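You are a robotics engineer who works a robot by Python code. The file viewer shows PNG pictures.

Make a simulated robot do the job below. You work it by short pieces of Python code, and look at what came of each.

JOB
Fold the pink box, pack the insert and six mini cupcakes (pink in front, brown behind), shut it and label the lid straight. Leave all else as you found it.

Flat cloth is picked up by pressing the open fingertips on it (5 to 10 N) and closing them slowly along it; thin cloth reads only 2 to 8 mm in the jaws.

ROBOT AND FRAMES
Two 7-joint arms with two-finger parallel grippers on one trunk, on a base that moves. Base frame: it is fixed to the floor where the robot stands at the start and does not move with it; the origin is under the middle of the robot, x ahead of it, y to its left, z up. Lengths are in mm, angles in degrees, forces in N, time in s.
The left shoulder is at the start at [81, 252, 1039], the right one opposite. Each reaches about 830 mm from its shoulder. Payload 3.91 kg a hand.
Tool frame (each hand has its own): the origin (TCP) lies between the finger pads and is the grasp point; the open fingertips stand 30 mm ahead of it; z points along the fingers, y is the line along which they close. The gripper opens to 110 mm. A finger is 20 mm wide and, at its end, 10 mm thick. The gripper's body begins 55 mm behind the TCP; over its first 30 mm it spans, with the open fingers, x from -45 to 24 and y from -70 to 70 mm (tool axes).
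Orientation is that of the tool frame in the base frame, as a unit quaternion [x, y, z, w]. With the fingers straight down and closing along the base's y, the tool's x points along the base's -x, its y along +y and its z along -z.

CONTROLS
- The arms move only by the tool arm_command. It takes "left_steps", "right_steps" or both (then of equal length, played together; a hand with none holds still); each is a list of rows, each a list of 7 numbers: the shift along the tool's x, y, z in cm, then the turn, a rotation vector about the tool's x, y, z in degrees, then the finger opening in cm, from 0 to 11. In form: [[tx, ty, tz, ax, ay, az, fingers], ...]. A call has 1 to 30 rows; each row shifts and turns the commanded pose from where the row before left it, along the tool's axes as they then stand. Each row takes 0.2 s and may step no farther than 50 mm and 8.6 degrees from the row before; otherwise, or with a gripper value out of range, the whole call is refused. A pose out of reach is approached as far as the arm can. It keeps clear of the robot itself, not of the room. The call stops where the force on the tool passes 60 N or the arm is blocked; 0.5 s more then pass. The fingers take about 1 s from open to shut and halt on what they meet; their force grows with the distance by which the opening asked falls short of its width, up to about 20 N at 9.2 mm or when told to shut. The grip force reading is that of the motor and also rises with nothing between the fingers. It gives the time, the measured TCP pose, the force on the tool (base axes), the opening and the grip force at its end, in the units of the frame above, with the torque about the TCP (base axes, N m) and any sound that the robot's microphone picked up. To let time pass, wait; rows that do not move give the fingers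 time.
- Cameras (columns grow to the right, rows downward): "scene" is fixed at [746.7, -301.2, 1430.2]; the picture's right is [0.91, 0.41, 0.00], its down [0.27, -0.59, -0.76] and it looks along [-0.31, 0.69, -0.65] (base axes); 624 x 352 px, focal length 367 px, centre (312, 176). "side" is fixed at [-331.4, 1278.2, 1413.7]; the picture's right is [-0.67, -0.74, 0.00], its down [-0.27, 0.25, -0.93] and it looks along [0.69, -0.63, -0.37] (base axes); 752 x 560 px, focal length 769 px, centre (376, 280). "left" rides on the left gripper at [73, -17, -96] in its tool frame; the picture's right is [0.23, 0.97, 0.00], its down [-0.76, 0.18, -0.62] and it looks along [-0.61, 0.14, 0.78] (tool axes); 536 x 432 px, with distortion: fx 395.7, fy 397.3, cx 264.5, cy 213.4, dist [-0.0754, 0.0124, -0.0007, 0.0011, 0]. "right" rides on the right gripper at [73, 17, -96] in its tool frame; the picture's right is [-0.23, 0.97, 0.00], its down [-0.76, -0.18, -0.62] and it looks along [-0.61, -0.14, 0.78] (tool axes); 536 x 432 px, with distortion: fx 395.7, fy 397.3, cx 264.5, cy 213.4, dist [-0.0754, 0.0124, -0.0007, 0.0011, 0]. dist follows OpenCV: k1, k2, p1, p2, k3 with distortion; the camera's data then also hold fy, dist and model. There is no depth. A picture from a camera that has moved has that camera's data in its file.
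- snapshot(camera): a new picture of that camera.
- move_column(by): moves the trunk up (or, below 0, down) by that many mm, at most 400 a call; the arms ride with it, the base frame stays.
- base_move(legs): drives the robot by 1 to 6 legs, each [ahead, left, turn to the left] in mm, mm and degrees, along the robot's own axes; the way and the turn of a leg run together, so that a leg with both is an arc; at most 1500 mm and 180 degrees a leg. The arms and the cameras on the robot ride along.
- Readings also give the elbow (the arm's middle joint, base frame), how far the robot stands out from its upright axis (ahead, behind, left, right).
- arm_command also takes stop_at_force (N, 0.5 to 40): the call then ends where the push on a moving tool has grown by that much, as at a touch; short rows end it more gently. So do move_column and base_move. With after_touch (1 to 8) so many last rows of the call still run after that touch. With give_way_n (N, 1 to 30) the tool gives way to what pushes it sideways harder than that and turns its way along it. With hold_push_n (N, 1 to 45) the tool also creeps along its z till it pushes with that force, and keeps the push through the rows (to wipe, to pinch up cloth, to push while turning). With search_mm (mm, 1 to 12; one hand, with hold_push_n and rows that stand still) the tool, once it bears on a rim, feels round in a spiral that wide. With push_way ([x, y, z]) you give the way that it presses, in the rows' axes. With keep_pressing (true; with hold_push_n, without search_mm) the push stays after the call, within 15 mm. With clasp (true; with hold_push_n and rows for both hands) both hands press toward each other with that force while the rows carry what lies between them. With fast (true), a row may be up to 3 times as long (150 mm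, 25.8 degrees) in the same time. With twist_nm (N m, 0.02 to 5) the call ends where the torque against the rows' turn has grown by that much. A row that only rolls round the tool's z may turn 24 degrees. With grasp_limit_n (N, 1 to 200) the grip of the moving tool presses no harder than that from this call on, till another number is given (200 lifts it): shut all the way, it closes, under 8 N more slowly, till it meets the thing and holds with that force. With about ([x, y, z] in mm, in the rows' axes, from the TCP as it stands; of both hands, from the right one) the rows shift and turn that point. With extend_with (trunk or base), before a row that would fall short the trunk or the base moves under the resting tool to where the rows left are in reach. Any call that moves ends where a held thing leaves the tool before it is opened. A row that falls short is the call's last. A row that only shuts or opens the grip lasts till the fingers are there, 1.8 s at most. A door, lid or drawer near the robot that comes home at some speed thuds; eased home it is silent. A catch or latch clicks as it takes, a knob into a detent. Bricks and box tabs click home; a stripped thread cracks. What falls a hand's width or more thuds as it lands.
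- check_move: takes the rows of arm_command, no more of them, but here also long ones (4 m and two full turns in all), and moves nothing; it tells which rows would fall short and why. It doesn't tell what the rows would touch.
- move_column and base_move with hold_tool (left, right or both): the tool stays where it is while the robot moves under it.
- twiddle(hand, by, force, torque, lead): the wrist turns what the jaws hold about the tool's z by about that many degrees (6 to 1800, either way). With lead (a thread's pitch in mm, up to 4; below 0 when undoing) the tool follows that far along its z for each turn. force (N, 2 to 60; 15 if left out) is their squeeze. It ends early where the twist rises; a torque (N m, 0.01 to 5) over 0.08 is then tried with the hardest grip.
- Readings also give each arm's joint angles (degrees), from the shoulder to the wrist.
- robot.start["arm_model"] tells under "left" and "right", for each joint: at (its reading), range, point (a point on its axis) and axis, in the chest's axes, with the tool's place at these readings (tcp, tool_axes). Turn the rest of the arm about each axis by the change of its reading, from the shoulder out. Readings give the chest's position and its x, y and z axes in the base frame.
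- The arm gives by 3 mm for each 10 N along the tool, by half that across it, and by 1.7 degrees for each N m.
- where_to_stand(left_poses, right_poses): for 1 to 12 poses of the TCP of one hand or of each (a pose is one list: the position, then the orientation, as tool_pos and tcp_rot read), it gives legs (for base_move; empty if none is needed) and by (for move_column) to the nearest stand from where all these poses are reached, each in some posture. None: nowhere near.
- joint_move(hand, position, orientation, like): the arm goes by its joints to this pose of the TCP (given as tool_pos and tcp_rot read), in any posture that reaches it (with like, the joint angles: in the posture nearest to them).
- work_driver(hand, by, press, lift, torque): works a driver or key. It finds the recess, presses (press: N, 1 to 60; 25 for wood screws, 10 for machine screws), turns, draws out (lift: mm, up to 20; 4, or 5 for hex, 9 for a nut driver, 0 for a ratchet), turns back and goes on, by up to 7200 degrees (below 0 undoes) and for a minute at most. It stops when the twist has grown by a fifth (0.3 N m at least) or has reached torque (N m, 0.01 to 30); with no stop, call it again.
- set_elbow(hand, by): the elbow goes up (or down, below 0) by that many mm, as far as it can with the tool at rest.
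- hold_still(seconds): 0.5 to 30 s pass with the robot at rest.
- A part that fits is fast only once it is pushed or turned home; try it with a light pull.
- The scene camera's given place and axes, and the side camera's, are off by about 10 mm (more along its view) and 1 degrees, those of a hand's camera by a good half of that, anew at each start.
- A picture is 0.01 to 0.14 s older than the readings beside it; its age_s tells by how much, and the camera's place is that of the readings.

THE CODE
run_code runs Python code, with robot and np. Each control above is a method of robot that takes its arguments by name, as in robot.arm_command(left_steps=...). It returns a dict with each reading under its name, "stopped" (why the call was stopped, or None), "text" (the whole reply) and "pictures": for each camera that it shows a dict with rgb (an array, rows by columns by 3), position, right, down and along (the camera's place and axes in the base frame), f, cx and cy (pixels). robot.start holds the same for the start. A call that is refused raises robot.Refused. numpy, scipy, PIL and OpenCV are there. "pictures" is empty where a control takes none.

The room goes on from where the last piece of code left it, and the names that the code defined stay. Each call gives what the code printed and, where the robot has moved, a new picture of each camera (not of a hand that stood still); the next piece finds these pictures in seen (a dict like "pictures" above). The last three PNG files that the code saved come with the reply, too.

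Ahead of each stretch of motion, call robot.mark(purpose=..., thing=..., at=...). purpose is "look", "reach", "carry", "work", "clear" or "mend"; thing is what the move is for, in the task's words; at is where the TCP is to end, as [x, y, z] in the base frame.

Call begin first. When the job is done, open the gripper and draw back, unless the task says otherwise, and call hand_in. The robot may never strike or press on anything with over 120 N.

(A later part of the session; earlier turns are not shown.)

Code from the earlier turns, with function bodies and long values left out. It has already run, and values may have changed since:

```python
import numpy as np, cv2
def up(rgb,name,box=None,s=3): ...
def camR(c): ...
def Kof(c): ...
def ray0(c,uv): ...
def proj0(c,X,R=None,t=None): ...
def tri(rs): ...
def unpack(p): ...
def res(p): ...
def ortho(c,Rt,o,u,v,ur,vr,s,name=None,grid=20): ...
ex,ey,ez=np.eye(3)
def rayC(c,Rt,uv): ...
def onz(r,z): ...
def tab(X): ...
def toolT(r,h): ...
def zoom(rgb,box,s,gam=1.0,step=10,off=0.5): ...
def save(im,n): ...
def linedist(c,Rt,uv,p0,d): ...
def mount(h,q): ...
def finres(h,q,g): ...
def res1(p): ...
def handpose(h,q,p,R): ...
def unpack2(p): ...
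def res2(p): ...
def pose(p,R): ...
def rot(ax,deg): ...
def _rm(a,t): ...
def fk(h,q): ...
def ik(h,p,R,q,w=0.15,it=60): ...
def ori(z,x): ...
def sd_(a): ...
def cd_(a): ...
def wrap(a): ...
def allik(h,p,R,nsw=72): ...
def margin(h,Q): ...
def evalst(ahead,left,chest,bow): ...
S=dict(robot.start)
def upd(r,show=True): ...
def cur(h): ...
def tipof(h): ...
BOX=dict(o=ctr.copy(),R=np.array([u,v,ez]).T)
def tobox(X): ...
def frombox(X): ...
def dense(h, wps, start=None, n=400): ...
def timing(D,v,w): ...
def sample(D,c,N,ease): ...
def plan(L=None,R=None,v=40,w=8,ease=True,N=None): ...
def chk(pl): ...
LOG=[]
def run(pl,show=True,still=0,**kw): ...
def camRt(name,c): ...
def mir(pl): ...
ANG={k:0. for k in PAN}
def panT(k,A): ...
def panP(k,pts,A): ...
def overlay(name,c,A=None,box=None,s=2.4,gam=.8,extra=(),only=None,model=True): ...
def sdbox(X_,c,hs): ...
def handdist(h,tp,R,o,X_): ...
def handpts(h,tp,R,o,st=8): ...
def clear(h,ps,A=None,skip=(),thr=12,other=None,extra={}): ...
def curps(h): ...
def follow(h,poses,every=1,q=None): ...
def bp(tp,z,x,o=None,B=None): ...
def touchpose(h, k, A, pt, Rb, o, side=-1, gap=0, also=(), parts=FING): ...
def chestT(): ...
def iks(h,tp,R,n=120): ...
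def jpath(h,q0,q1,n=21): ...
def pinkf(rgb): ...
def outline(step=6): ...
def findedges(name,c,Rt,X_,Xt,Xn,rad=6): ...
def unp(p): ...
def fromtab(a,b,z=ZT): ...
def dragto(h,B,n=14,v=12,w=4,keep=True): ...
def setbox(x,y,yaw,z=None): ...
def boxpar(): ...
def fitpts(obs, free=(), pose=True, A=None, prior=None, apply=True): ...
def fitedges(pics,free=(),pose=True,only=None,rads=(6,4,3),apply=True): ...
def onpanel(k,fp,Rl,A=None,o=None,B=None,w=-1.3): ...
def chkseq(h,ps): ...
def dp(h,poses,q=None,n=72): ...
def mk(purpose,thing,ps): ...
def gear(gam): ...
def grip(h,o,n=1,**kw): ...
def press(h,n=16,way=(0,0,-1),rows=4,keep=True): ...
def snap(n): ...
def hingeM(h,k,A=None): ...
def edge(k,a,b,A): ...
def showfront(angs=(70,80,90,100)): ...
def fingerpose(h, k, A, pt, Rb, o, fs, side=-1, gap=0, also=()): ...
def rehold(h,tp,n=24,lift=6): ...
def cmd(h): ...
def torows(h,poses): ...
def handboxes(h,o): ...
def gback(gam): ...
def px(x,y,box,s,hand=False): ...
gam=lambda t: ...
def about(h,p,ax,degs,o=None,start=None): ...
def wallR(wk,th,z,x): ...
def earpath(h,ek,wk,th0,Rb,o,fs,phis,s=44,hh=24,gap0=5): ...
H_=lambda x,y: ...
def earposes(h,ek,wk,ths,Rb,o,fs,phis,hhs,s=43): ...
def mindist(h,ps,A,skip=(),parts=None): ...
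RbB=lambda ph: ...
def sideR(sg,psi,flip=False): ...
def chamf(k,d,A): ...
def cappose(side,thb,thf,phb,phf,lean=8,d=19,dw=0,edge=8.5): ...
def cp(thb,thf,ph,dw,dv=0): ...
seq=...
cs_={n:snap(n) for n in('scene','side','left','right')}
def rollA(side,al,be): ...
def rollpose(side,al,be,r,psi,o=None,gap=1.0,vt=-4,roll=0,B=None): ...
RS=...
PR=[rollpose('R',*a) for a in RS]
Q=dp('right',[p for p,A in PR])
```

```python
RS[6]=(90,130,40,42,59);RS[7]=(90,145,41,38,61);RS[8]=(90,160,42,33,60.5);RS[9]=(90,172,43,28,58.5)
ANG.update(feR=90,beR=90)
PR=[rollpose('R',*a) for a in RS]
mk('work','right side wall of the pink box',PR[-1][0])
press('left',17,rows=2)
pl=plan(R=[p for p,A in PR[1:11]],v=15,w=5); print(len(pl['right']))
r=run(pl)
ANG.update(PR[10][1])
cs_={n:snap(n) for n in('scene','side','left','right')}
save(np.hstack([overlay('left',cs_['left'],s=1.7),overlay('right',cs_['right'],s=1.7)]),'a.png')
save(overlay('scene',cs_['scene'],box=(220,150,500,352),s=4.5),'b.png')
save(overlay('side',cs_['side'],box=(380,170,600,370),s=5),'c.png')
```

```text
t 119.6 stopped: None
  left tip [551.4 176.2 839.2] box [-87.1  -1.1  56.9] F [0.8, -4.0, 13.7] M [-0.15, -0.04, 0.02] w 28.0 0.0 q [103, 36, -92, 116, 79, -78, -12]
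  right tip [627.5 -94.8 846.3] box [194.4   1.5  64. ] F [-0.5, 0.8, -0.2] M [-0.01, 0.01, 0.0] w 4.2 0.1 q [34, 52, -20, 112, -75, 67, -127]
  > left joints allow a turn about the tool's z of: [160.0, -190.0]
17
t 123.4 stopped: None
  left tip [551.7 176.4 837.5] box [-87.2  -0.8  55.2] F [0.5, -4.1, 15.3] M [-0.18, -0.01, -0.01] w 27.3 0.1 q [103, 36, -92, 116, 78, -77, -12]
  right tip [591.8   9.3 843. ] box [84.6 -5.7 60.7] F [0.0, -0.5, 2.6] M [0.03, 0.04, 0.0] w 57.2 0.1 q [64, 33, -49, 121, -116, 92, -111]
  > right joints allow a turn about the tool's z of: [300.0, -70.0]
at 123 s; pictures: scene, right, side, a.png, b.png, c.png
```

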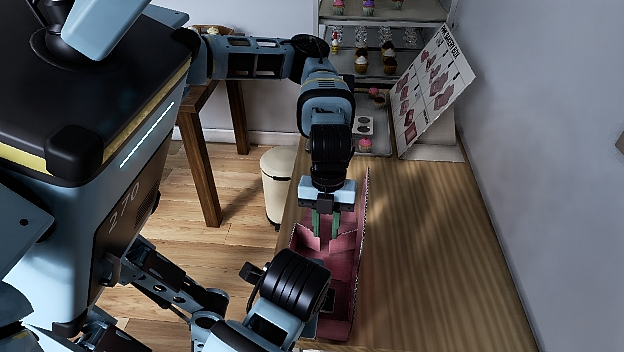

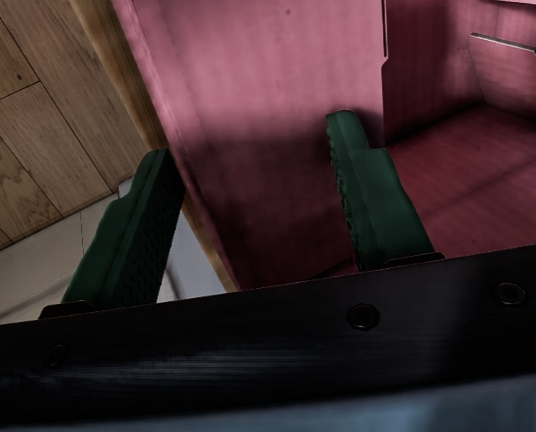

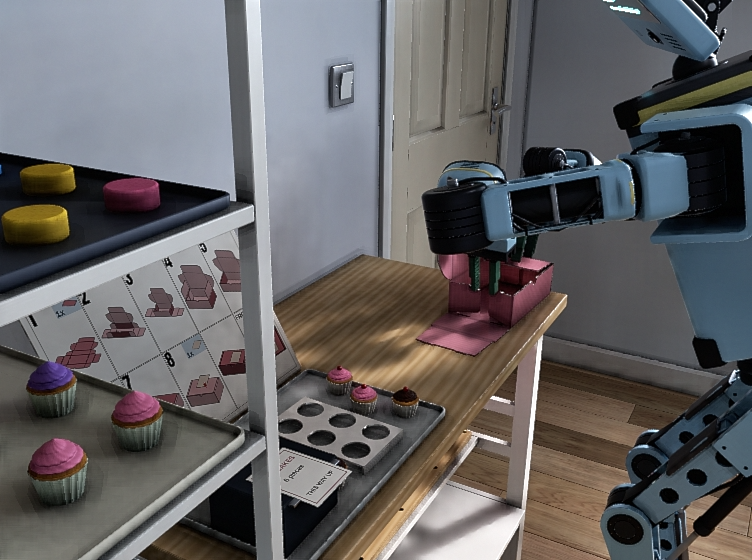

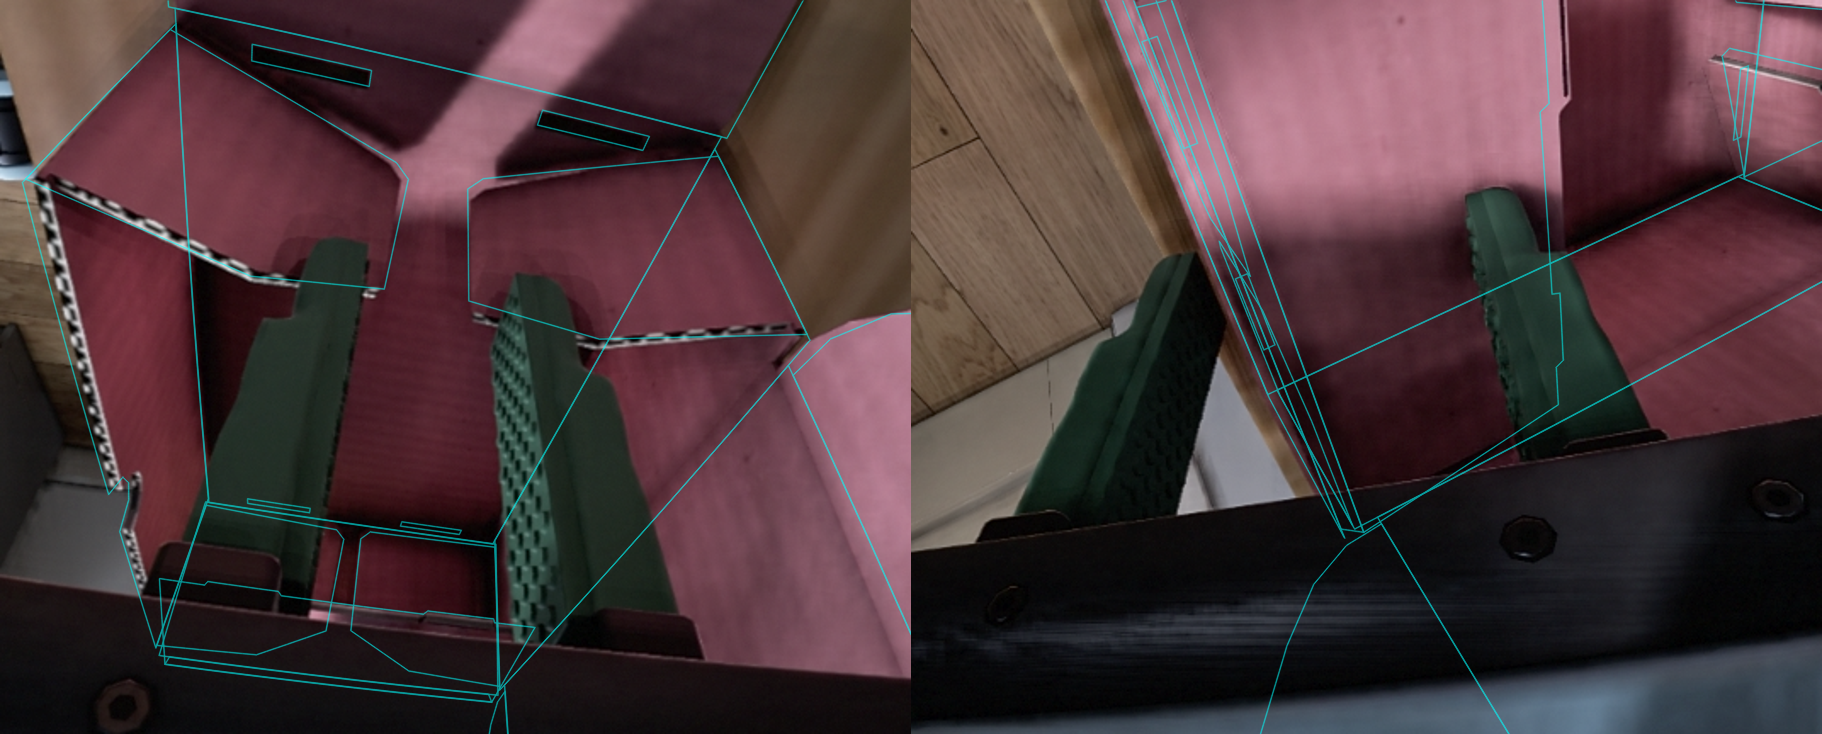

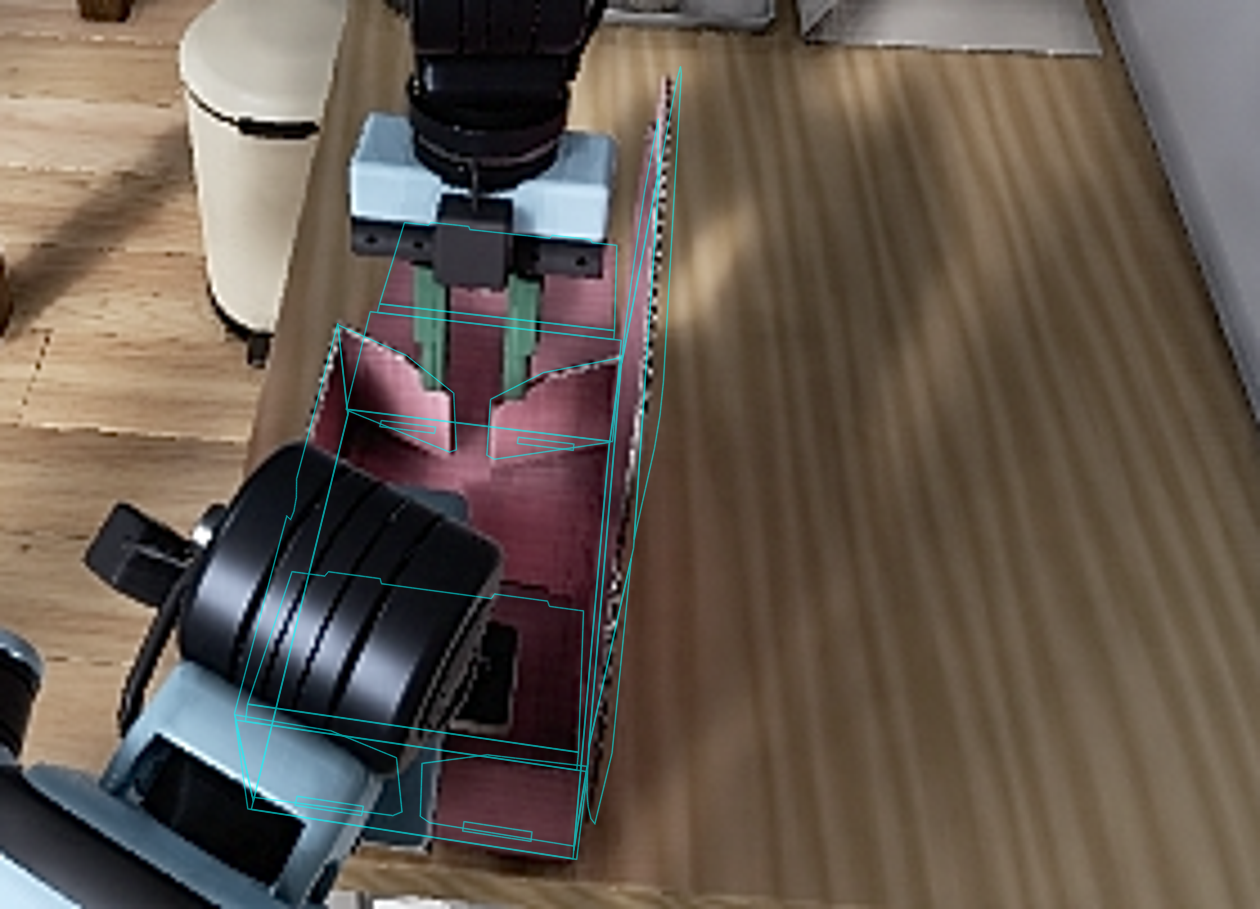

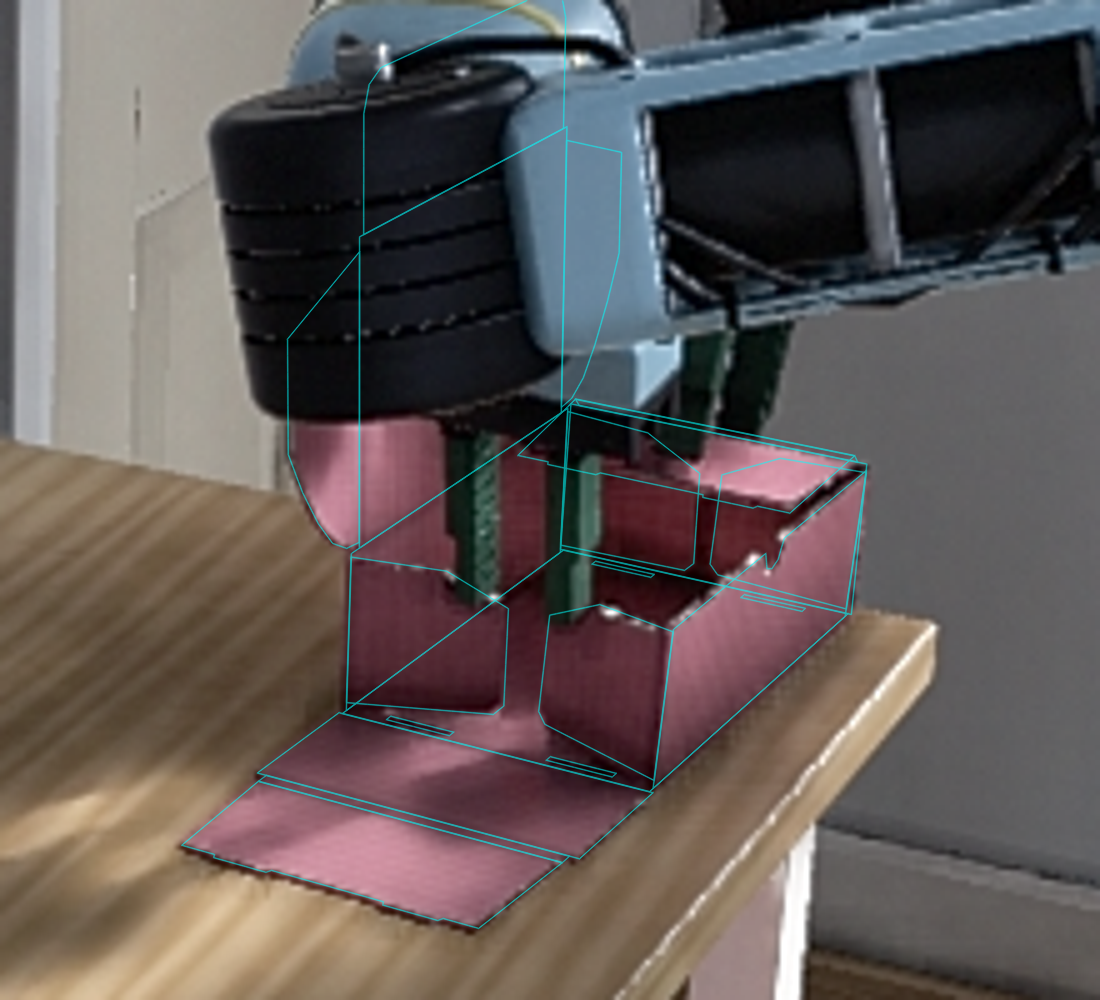

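```python
pl=plan(R=[p for p,A in PR[11:]],N=12,ease=False)
print([ (tobox(p[0]).round(0).tolist(),round(p[2])) for p in pl['right']])
r=run(pl,still=1)
ANG.update(PR[-1][1]); ANG.update(front=89.5,back=90.5)
cs_={n:snap(n) for n in('scene','side','left','right')}
save(np.hstack([overlay('left',cs_['left'],s=1.7),overlay('right',cs_['right'],s=1.7)]),'a.png')
save(overlay('scene',cs_['scene'],box=(220,150,500,352),s=4.5),'b.png')
save(overlay('side',cs_['side'],box=(380,170,600,370),s=5),'c.png')
```

```text
[([85.0, -4.0, 54.0], 56), ([85.0, -4.0, 48.0], 55), ([86.0, -4.0, 42.0], 52), ([88.0, -4.0, 37.0], 48), ([89.0, -4.0, 33.0], 45), ([91.0, -4.0, 30.0], 41), ([93.0, -4.0, 27.0], 36), ([95.0, -4.0, 24.0], 32), ([97.0, -4.0, 23.0], 28), ([99.0, -4.0, 21.0], 24), ([102.0, -4.0, 20.0], 19), ([105.0, -4.0, 19.0], 13)]
t 126.2 stopped: None
  left tip [550.6 176.3 838.8] box [-87.4  -1.8  56.5] F [0.9, -4.3, 16.3] M [-0.19, -0.06, -0.02] w 27.2 0.1 q [103, 36, -92, 116, 78, -77, -12]
  right tip [596.9  -1.4 804.8] box [96.2 -3.6 22.5] F [-4.4, 12.3, 9.6] M [0.68, 0.21, -0.14] w 23.1 18.8 q [77, 28, -69, 114, -120, 102, -102]
  > right joints allow a turn about the tool's z of: [280.0, -80.0]
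at 126 s; pictures: scene, right, side, a.png, b.png, c.png
```

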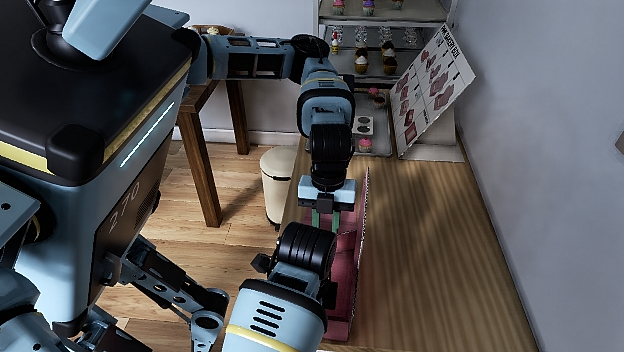

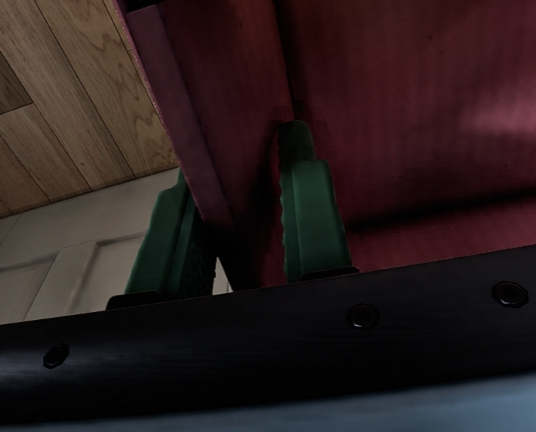

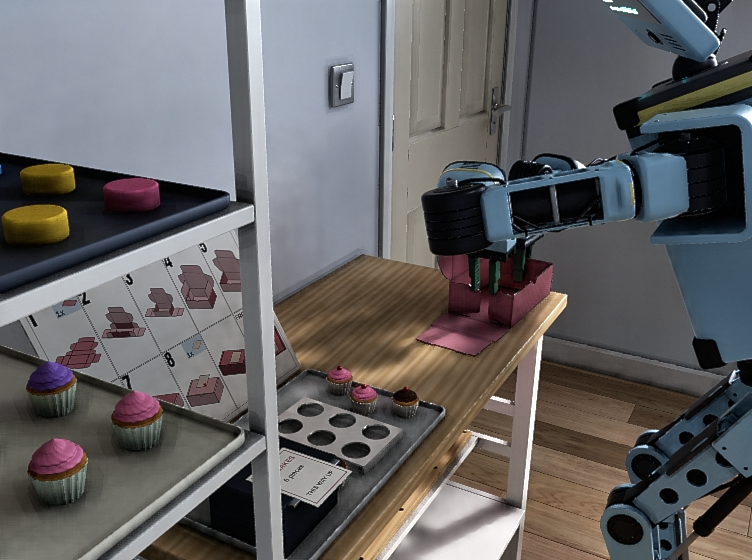

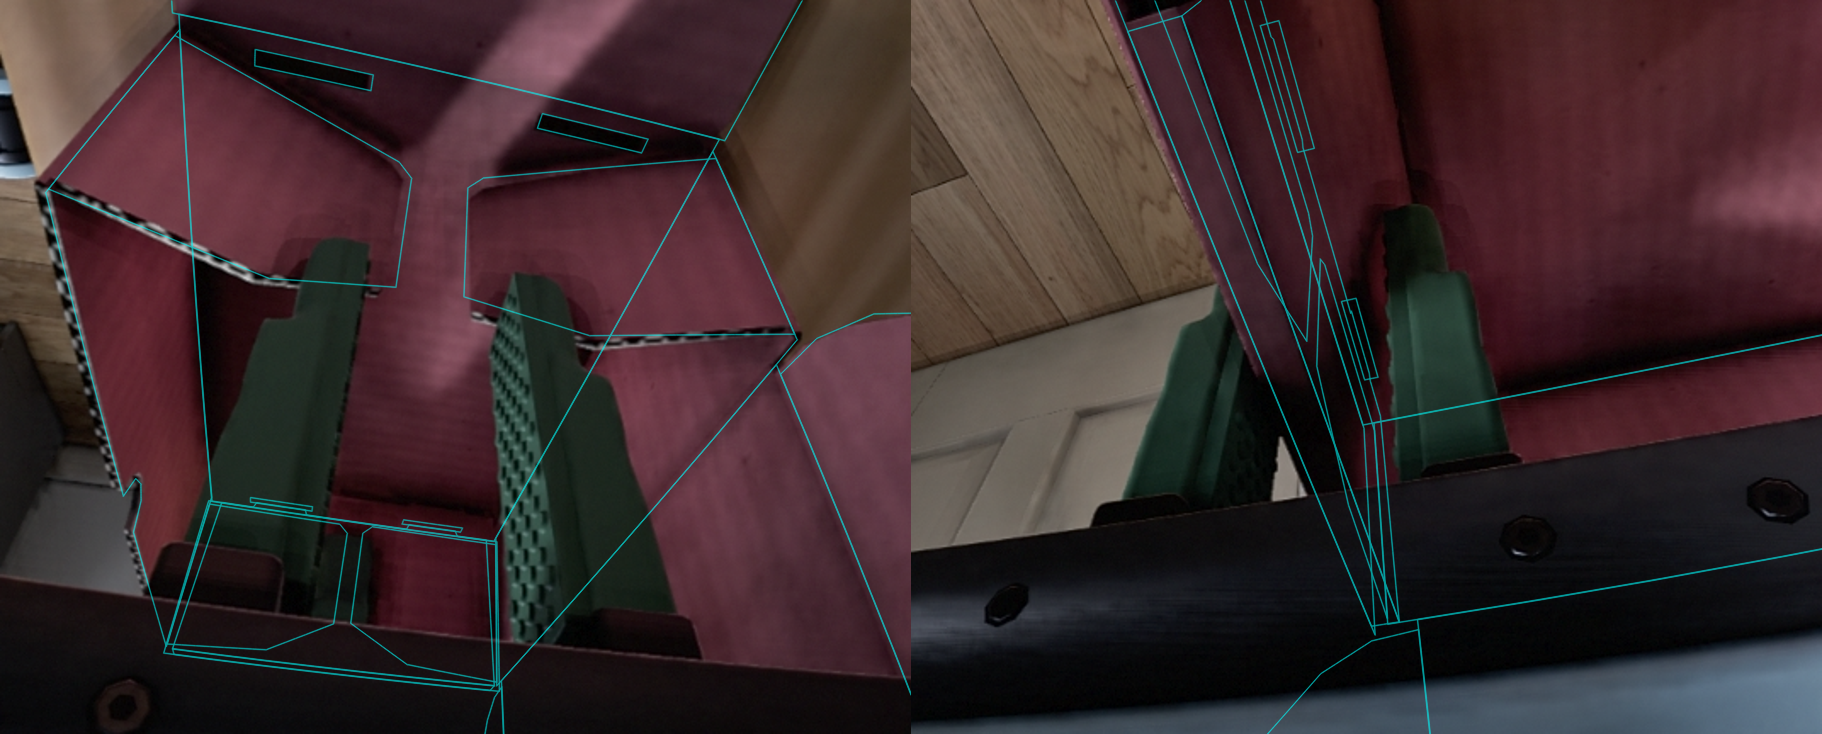

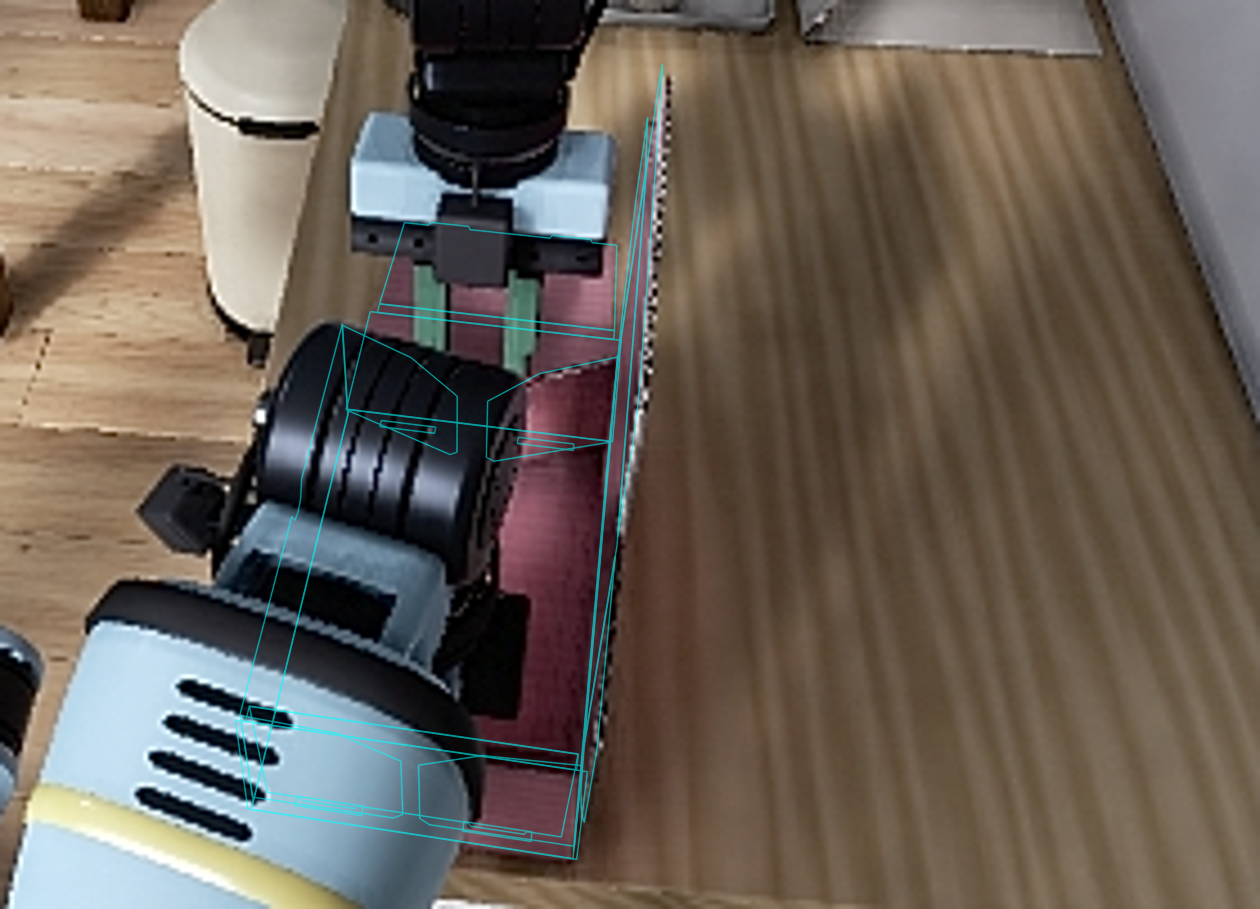

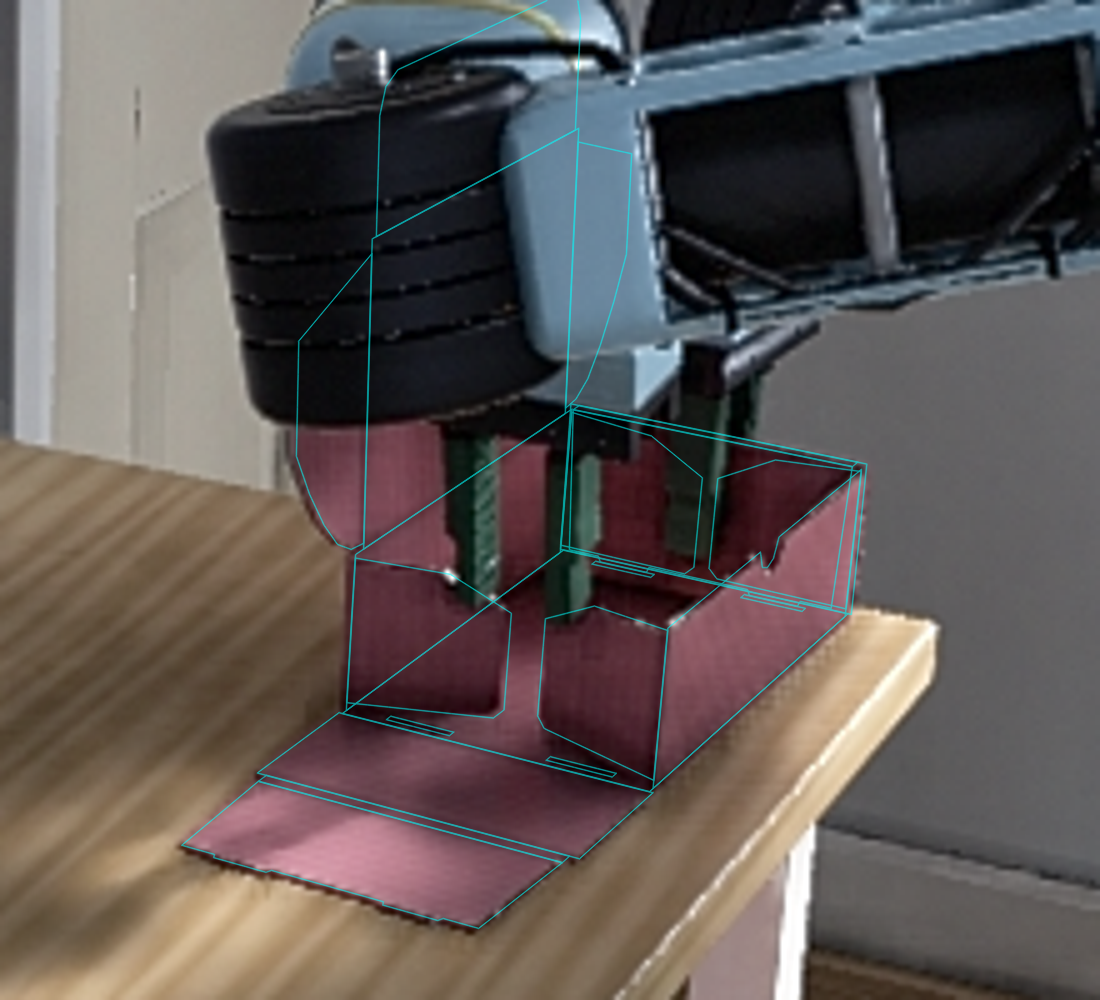

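```python
R_=BOX['R'].T@cur('right')[1]; print(R_.round(3), 'psi',np.degrees(np.arctan2(-R_[0,2],-R_[2,2])))
print('F box',BOX['R'].T@np.array(S['right_wrist_force']),'M box',BOX['R'].T@np.array(S['right_ft_torque']))
print('F box L',BOX['R'].T@np.array(S['left_wrist_force']))
ANG.update(outR=91,topR=80,inR=86)
save(np.hstack([zoom(cs_['right']['rgb'],(90,0,380,310),3,gam=.45,step=50),overlay('right',cs_['right'],box=(90,0,380,310),s=3,gam=.45)]),'a.png')
save(np.hstack([zoom(cs_['left']['rgb'],(150,260,330,380),5,gam=.45,step=50),overlay('left',cs_['left'],box=(150,260,330,380),s=5,gam=.45)]),'b.png')
save(np.hstack([zoom(cs_['side']['rgb'],(480,240,560,310),11,gam=.6,step=50),overlay('side',cs_['side'],box=(480,240,560,310),s=11,gam=.6)]),'c.png')
print(LOG[-1]['text'])
```

```text
[[ 0. -1. -0.]
 [-1. -0.  0.]
 [-0.  0. -1.]] psi 1.8328971123707793
F box [-13.   -1.    9.6] M box [-0.   0.7 -0.1]
F box L [ 4.4 -0.3 16.3]
time: 126.2
left_tool_pos: [549.3, 180.7, 868.5]
left_tcp_rot: [0.603, 0.794, -0.045, 0.061]
left_wrist_force: [0.9, -4.3, 16.3]
left_still pressing with: 17
left_ft_torque: [-0.19, -0.06, -0.02]
left_gripper_width: 27.2
left_gripper_force: 0.1
left_joint angles: [103.2, 36.1, -92.4, 115.9, 78.4, -77.2, -12.0]
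left_elbow: [377.6, 468.9, 1082.1]
right_tool_pos: [597.1, -2.3, 834.8]
right_tcp_rot: [-0.132, 0.991, 0.016, -0.001]
right_wrist_force: [-4.4, 12.3, 9.6]
right_ft_torque: [0.68, 0.21, -0.14]
right_gripper_width: 23.1
right_gripper_force: 18.8
right_joint angles: [77.3, 28.2, -68.7, 114.2, -120.0, 101.8, -101.5]
right_elbow: [593.4, -311.3, 967.4]
right joints allow a turn about the tool's z of: [280.0, -80.0]
trunk travel left (down, up): [-411.0, 103.0]
robot x, y, heading: [182.3, -39.6, 17.7]
stands out: [475.0, 287.0, 487.0, 454.0]
chest position: [221.3, -27.5, 1156.9]
chest axes: [[0.8587, 0.2751, -0.4323], [-0.3053, 0.9522, -0.0006], [0.4115, 0.1325, 0.9017]]
at 126 s; pictures: a.png, b.png, c.png
```

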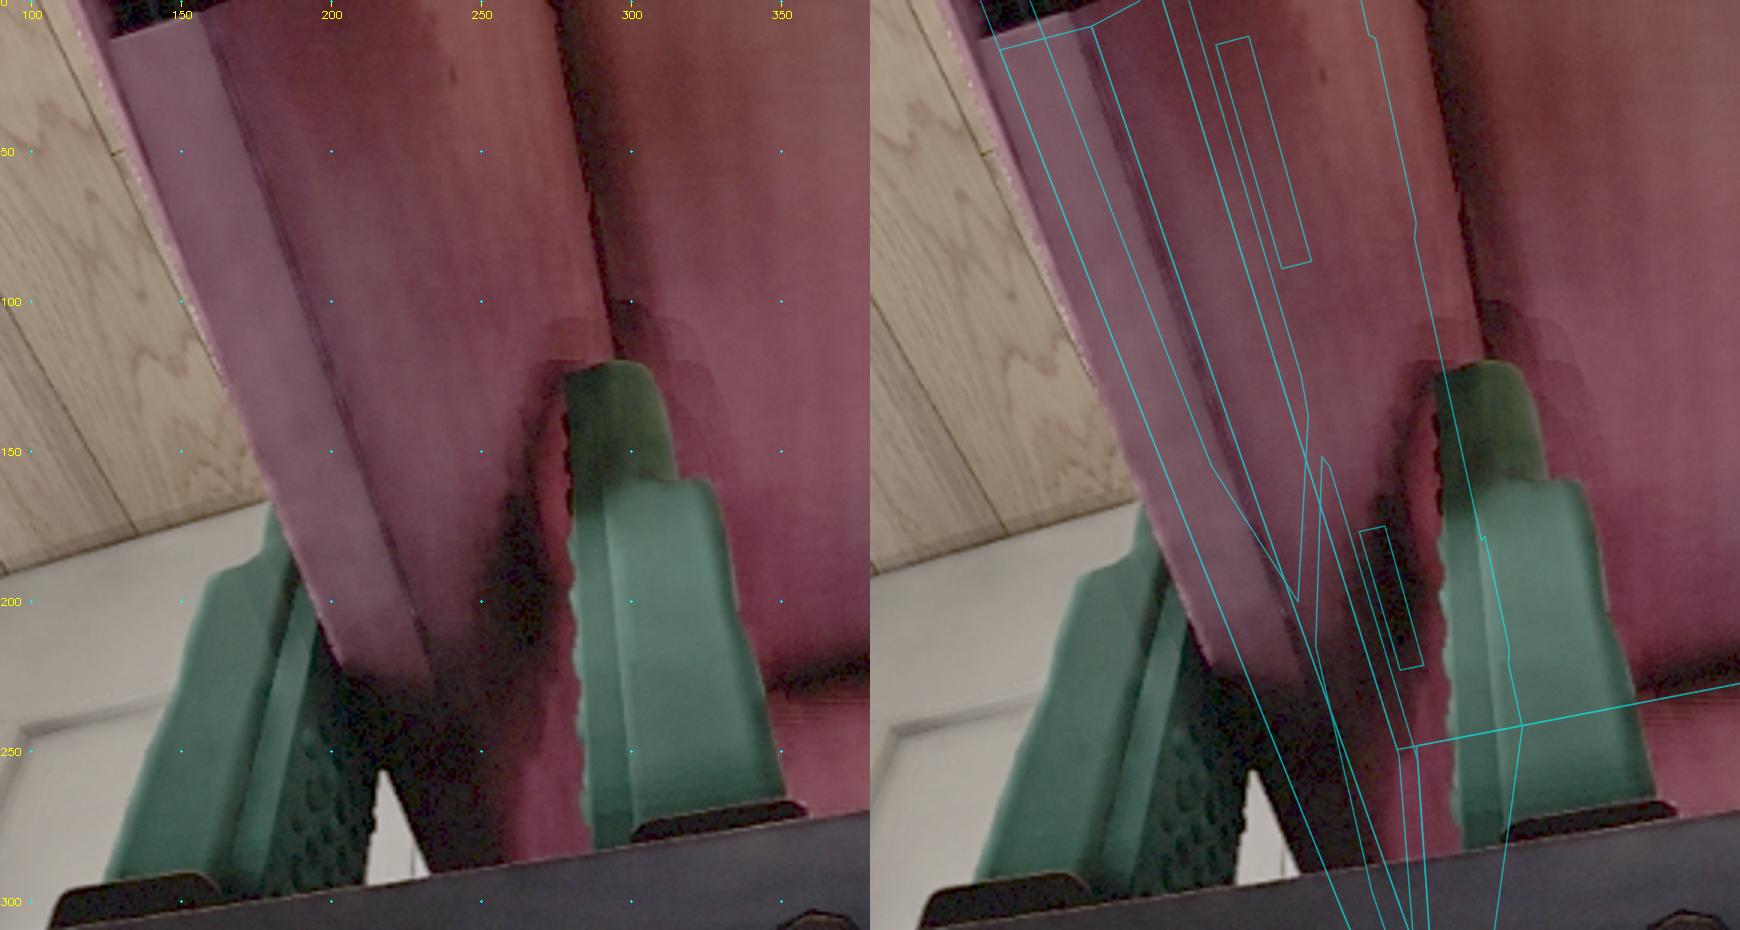

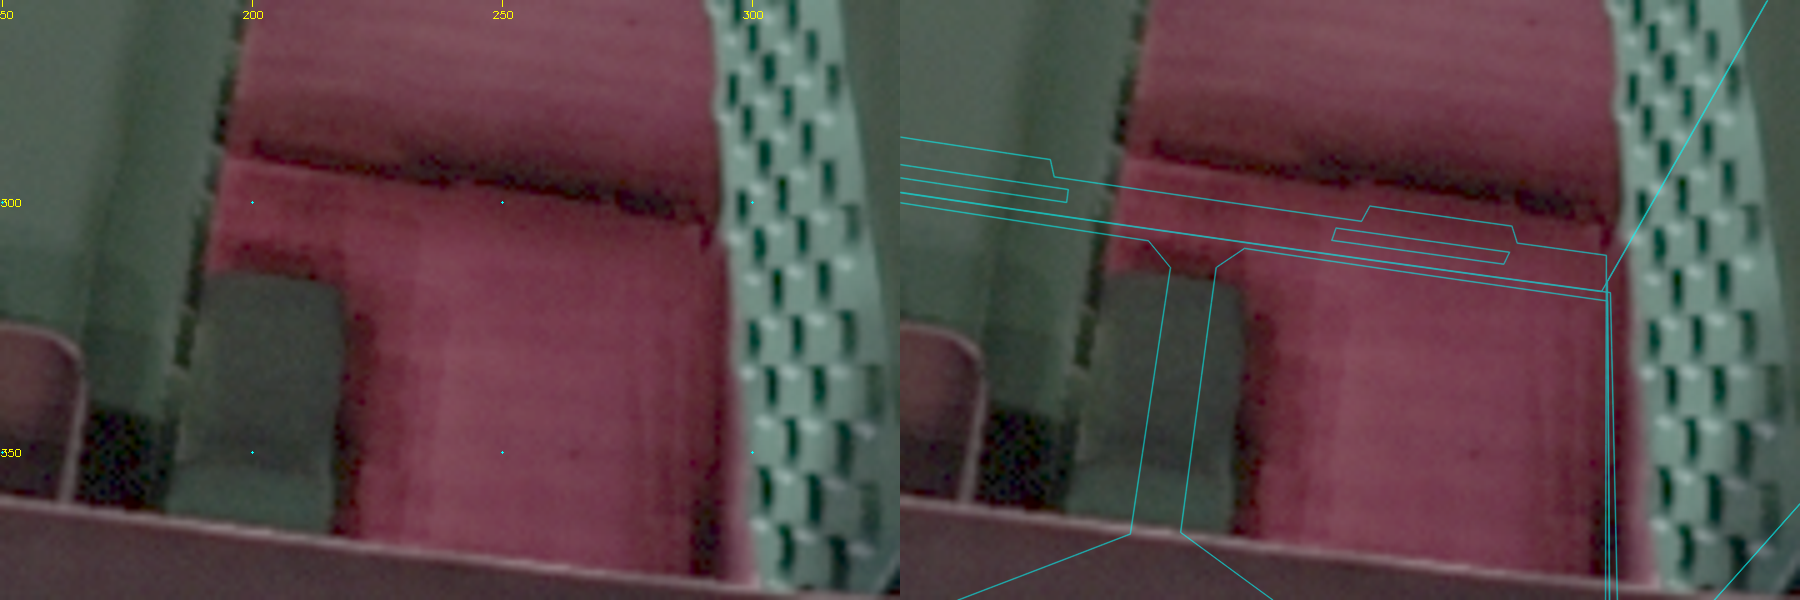

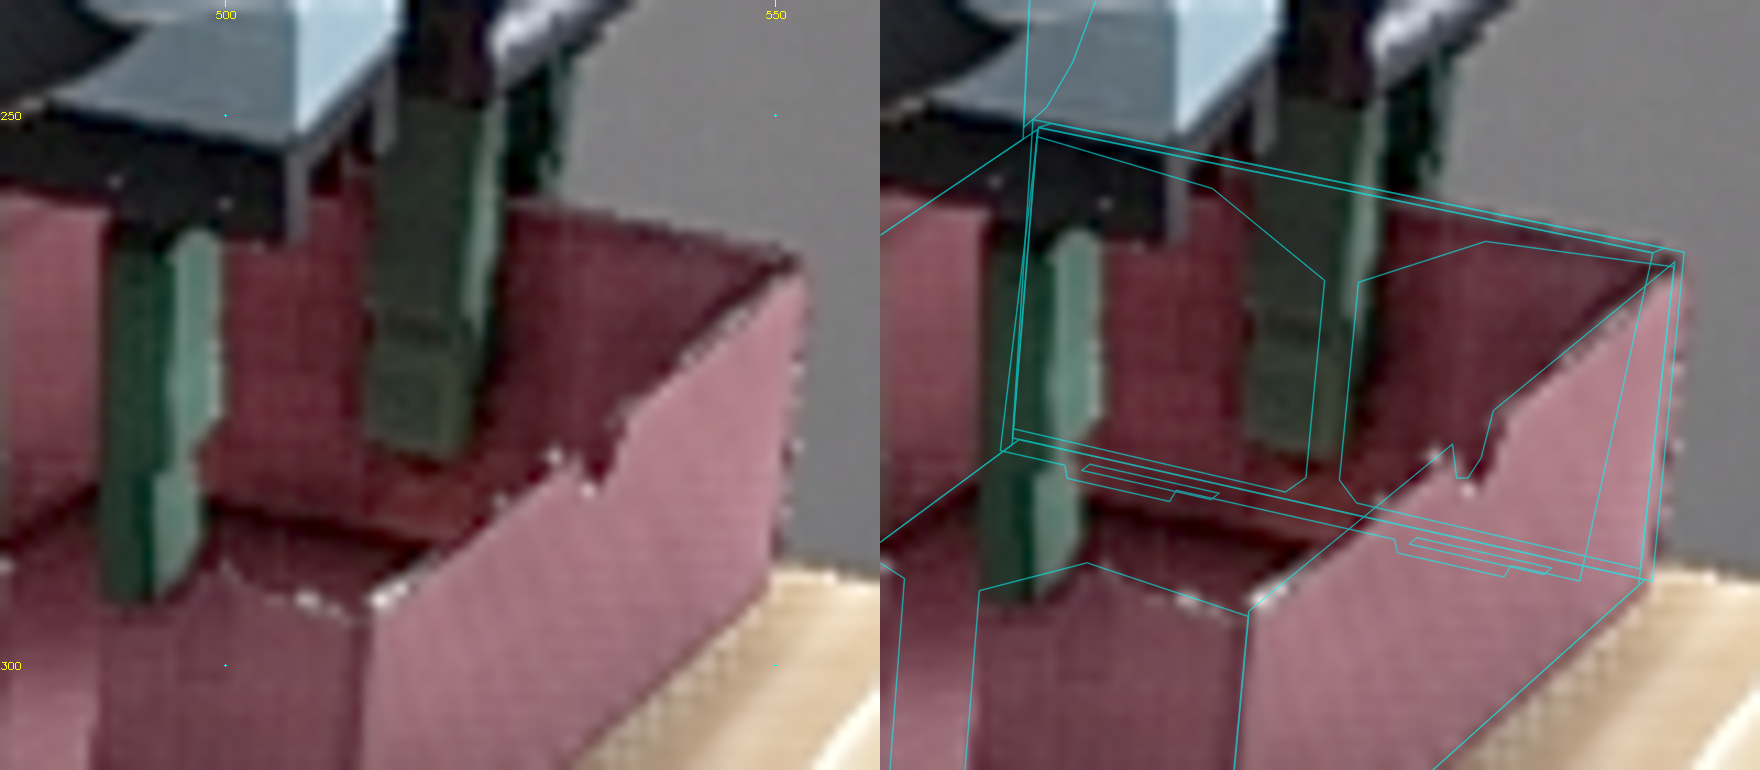

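```python
CMD={}
_cmd0=cmd
def cmd(h):
    if h in CMD: return CMD[h][0]-30*CMD[h][1][:,2],CMD[h][1]
    return _cmd0(h)
def runc(h,start,poses,**kw):
    # rows from a known commanded pose
    CMD[h]=start
    try: r=run({h:poses},**kw)
    finally: CMD.pop(h)
    LAST[h]=poses[-1]; fb(h); return r
LAST={}
def fb(h):
    R_=BOX['R'].T@cur(h)[1]; print('  ',h,'Fbox',(BOX['R'].T@np.array(S[h+'_wrist_force'])).round(1),'Mv %.2f'%(BOX['R'].T@np.array(S[h+'_ft_torque']))[1],'psi %.1f'%np.degrees(np.arctan2(-R_[0,2],-R_[2,2])))
def sp(sg,u_,w_,psi,o,vt=-4): return (frombox((sg*u_,vt,w_)),BOX['R']@sideR(sg,psi),o)
r=runc('right',PR[-1][0],[sp(1,103.5,21,1.5,6),sp(1,102.5,22.5,3.5,0),sp(1,102,23,6,0),sp(1,102,23.3,8,0)],still=2)
c=snap('right'); save(overlay('right',c,box=(90,0,380,310),s=3,gam=.45,model=False),'a.png')
```

```text
t 127.7 stopped: None
  left tip [550.7 175.9 838.9] box [-87.   -1.9  56.6] F [0.8, -3.3, 16.8] M [-0.17, -0.04, -0.04] w 27.1 0.1 q [103, 36, -92, 116, 78, -77, -12]
  right tip [597.5  -7.6 805.7] box [102.4  -4.6  23.4] F [-0.8, 0.9, 2.6] M [-0.02, -0.02, -0.01] w 14.5 18.5 q [75, 32, -66, 116, -119, 96, -104]
  > right joints allow a turn about the tool's z of: [290.0, -70.0]
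   right Fbox [-1.1 -0.5  2.6] Mv -0.02 psi 7.7
at 128 s; pictures: scene, right, side, a.png
```

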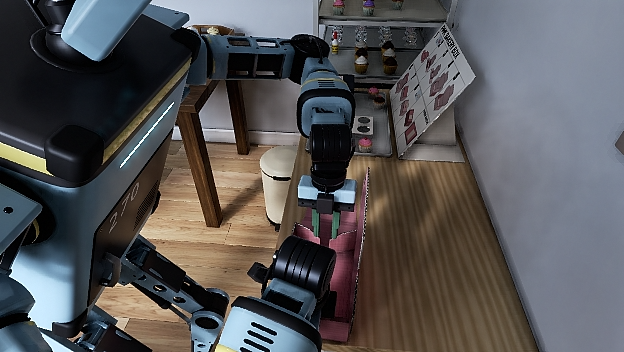

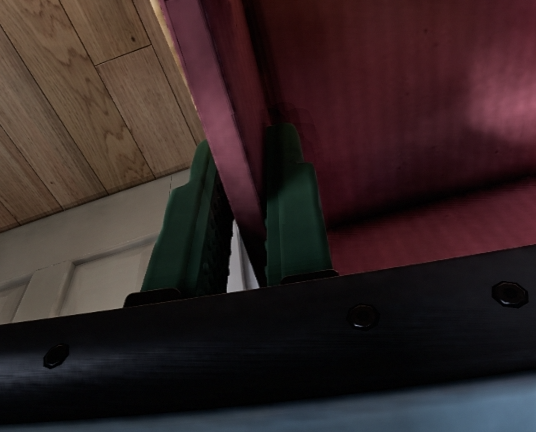

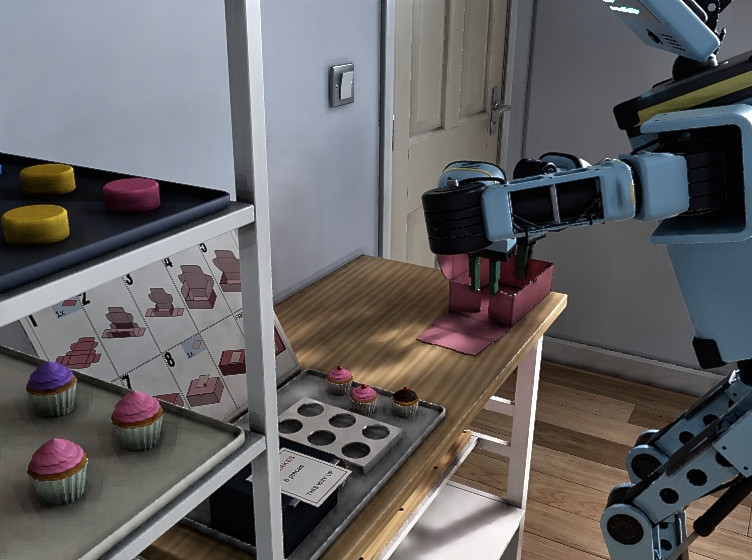

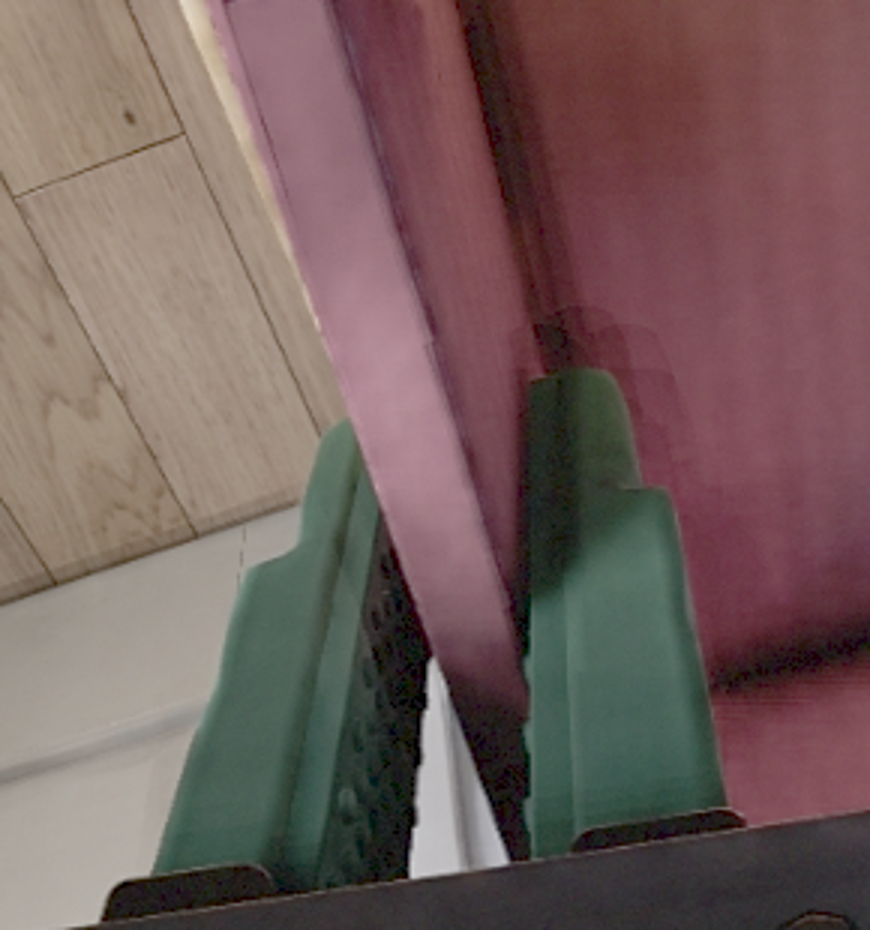

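```python
r=runc('right',LAST['right'],[sp(1,102.8,23.6,6,0),sp(1,103.5,23.8,4,0),sp(1,104.1,23.8,2,0),sp(1,104.5,23.6,0,0)],still=2)
c=snap('right'); c2=snap('left'); save(np.hstack([overlay('right',c,box=(90,0,380,310),s=3,gam=.45,model=False),overlay('left',c2,box=(150,225,330,380),s=6,gam=.45,model=False)]),'a.png')
```

```text
t 129.0 stopped: None
  left tip [550.8 176.  838.9] box [-87.1  -1.7  56.6] F [0.8, -3.0, 16.2] M [-0.15, -0.07, 0.02] w 27.2 0.1 q [103, 36, -92, 116, 78, -77, -12]
  right tip [598.2  -9.  806.2] box [104.   -4.3  23.9] F [-1.2, 2.1, 2.1] M [0.3, 0.16, 0.05] w 12.0 13.5 q [79, 29, -70, 114, -118, 102, -101]
  > right joints allow a turn about the tool's z of: [280.0, -80.0]
   right Fbox [-2.3 -0.6  2.1] Mv 0.33 psi 0.6
at 129 s; pictures: scene, right, side, a.png
```

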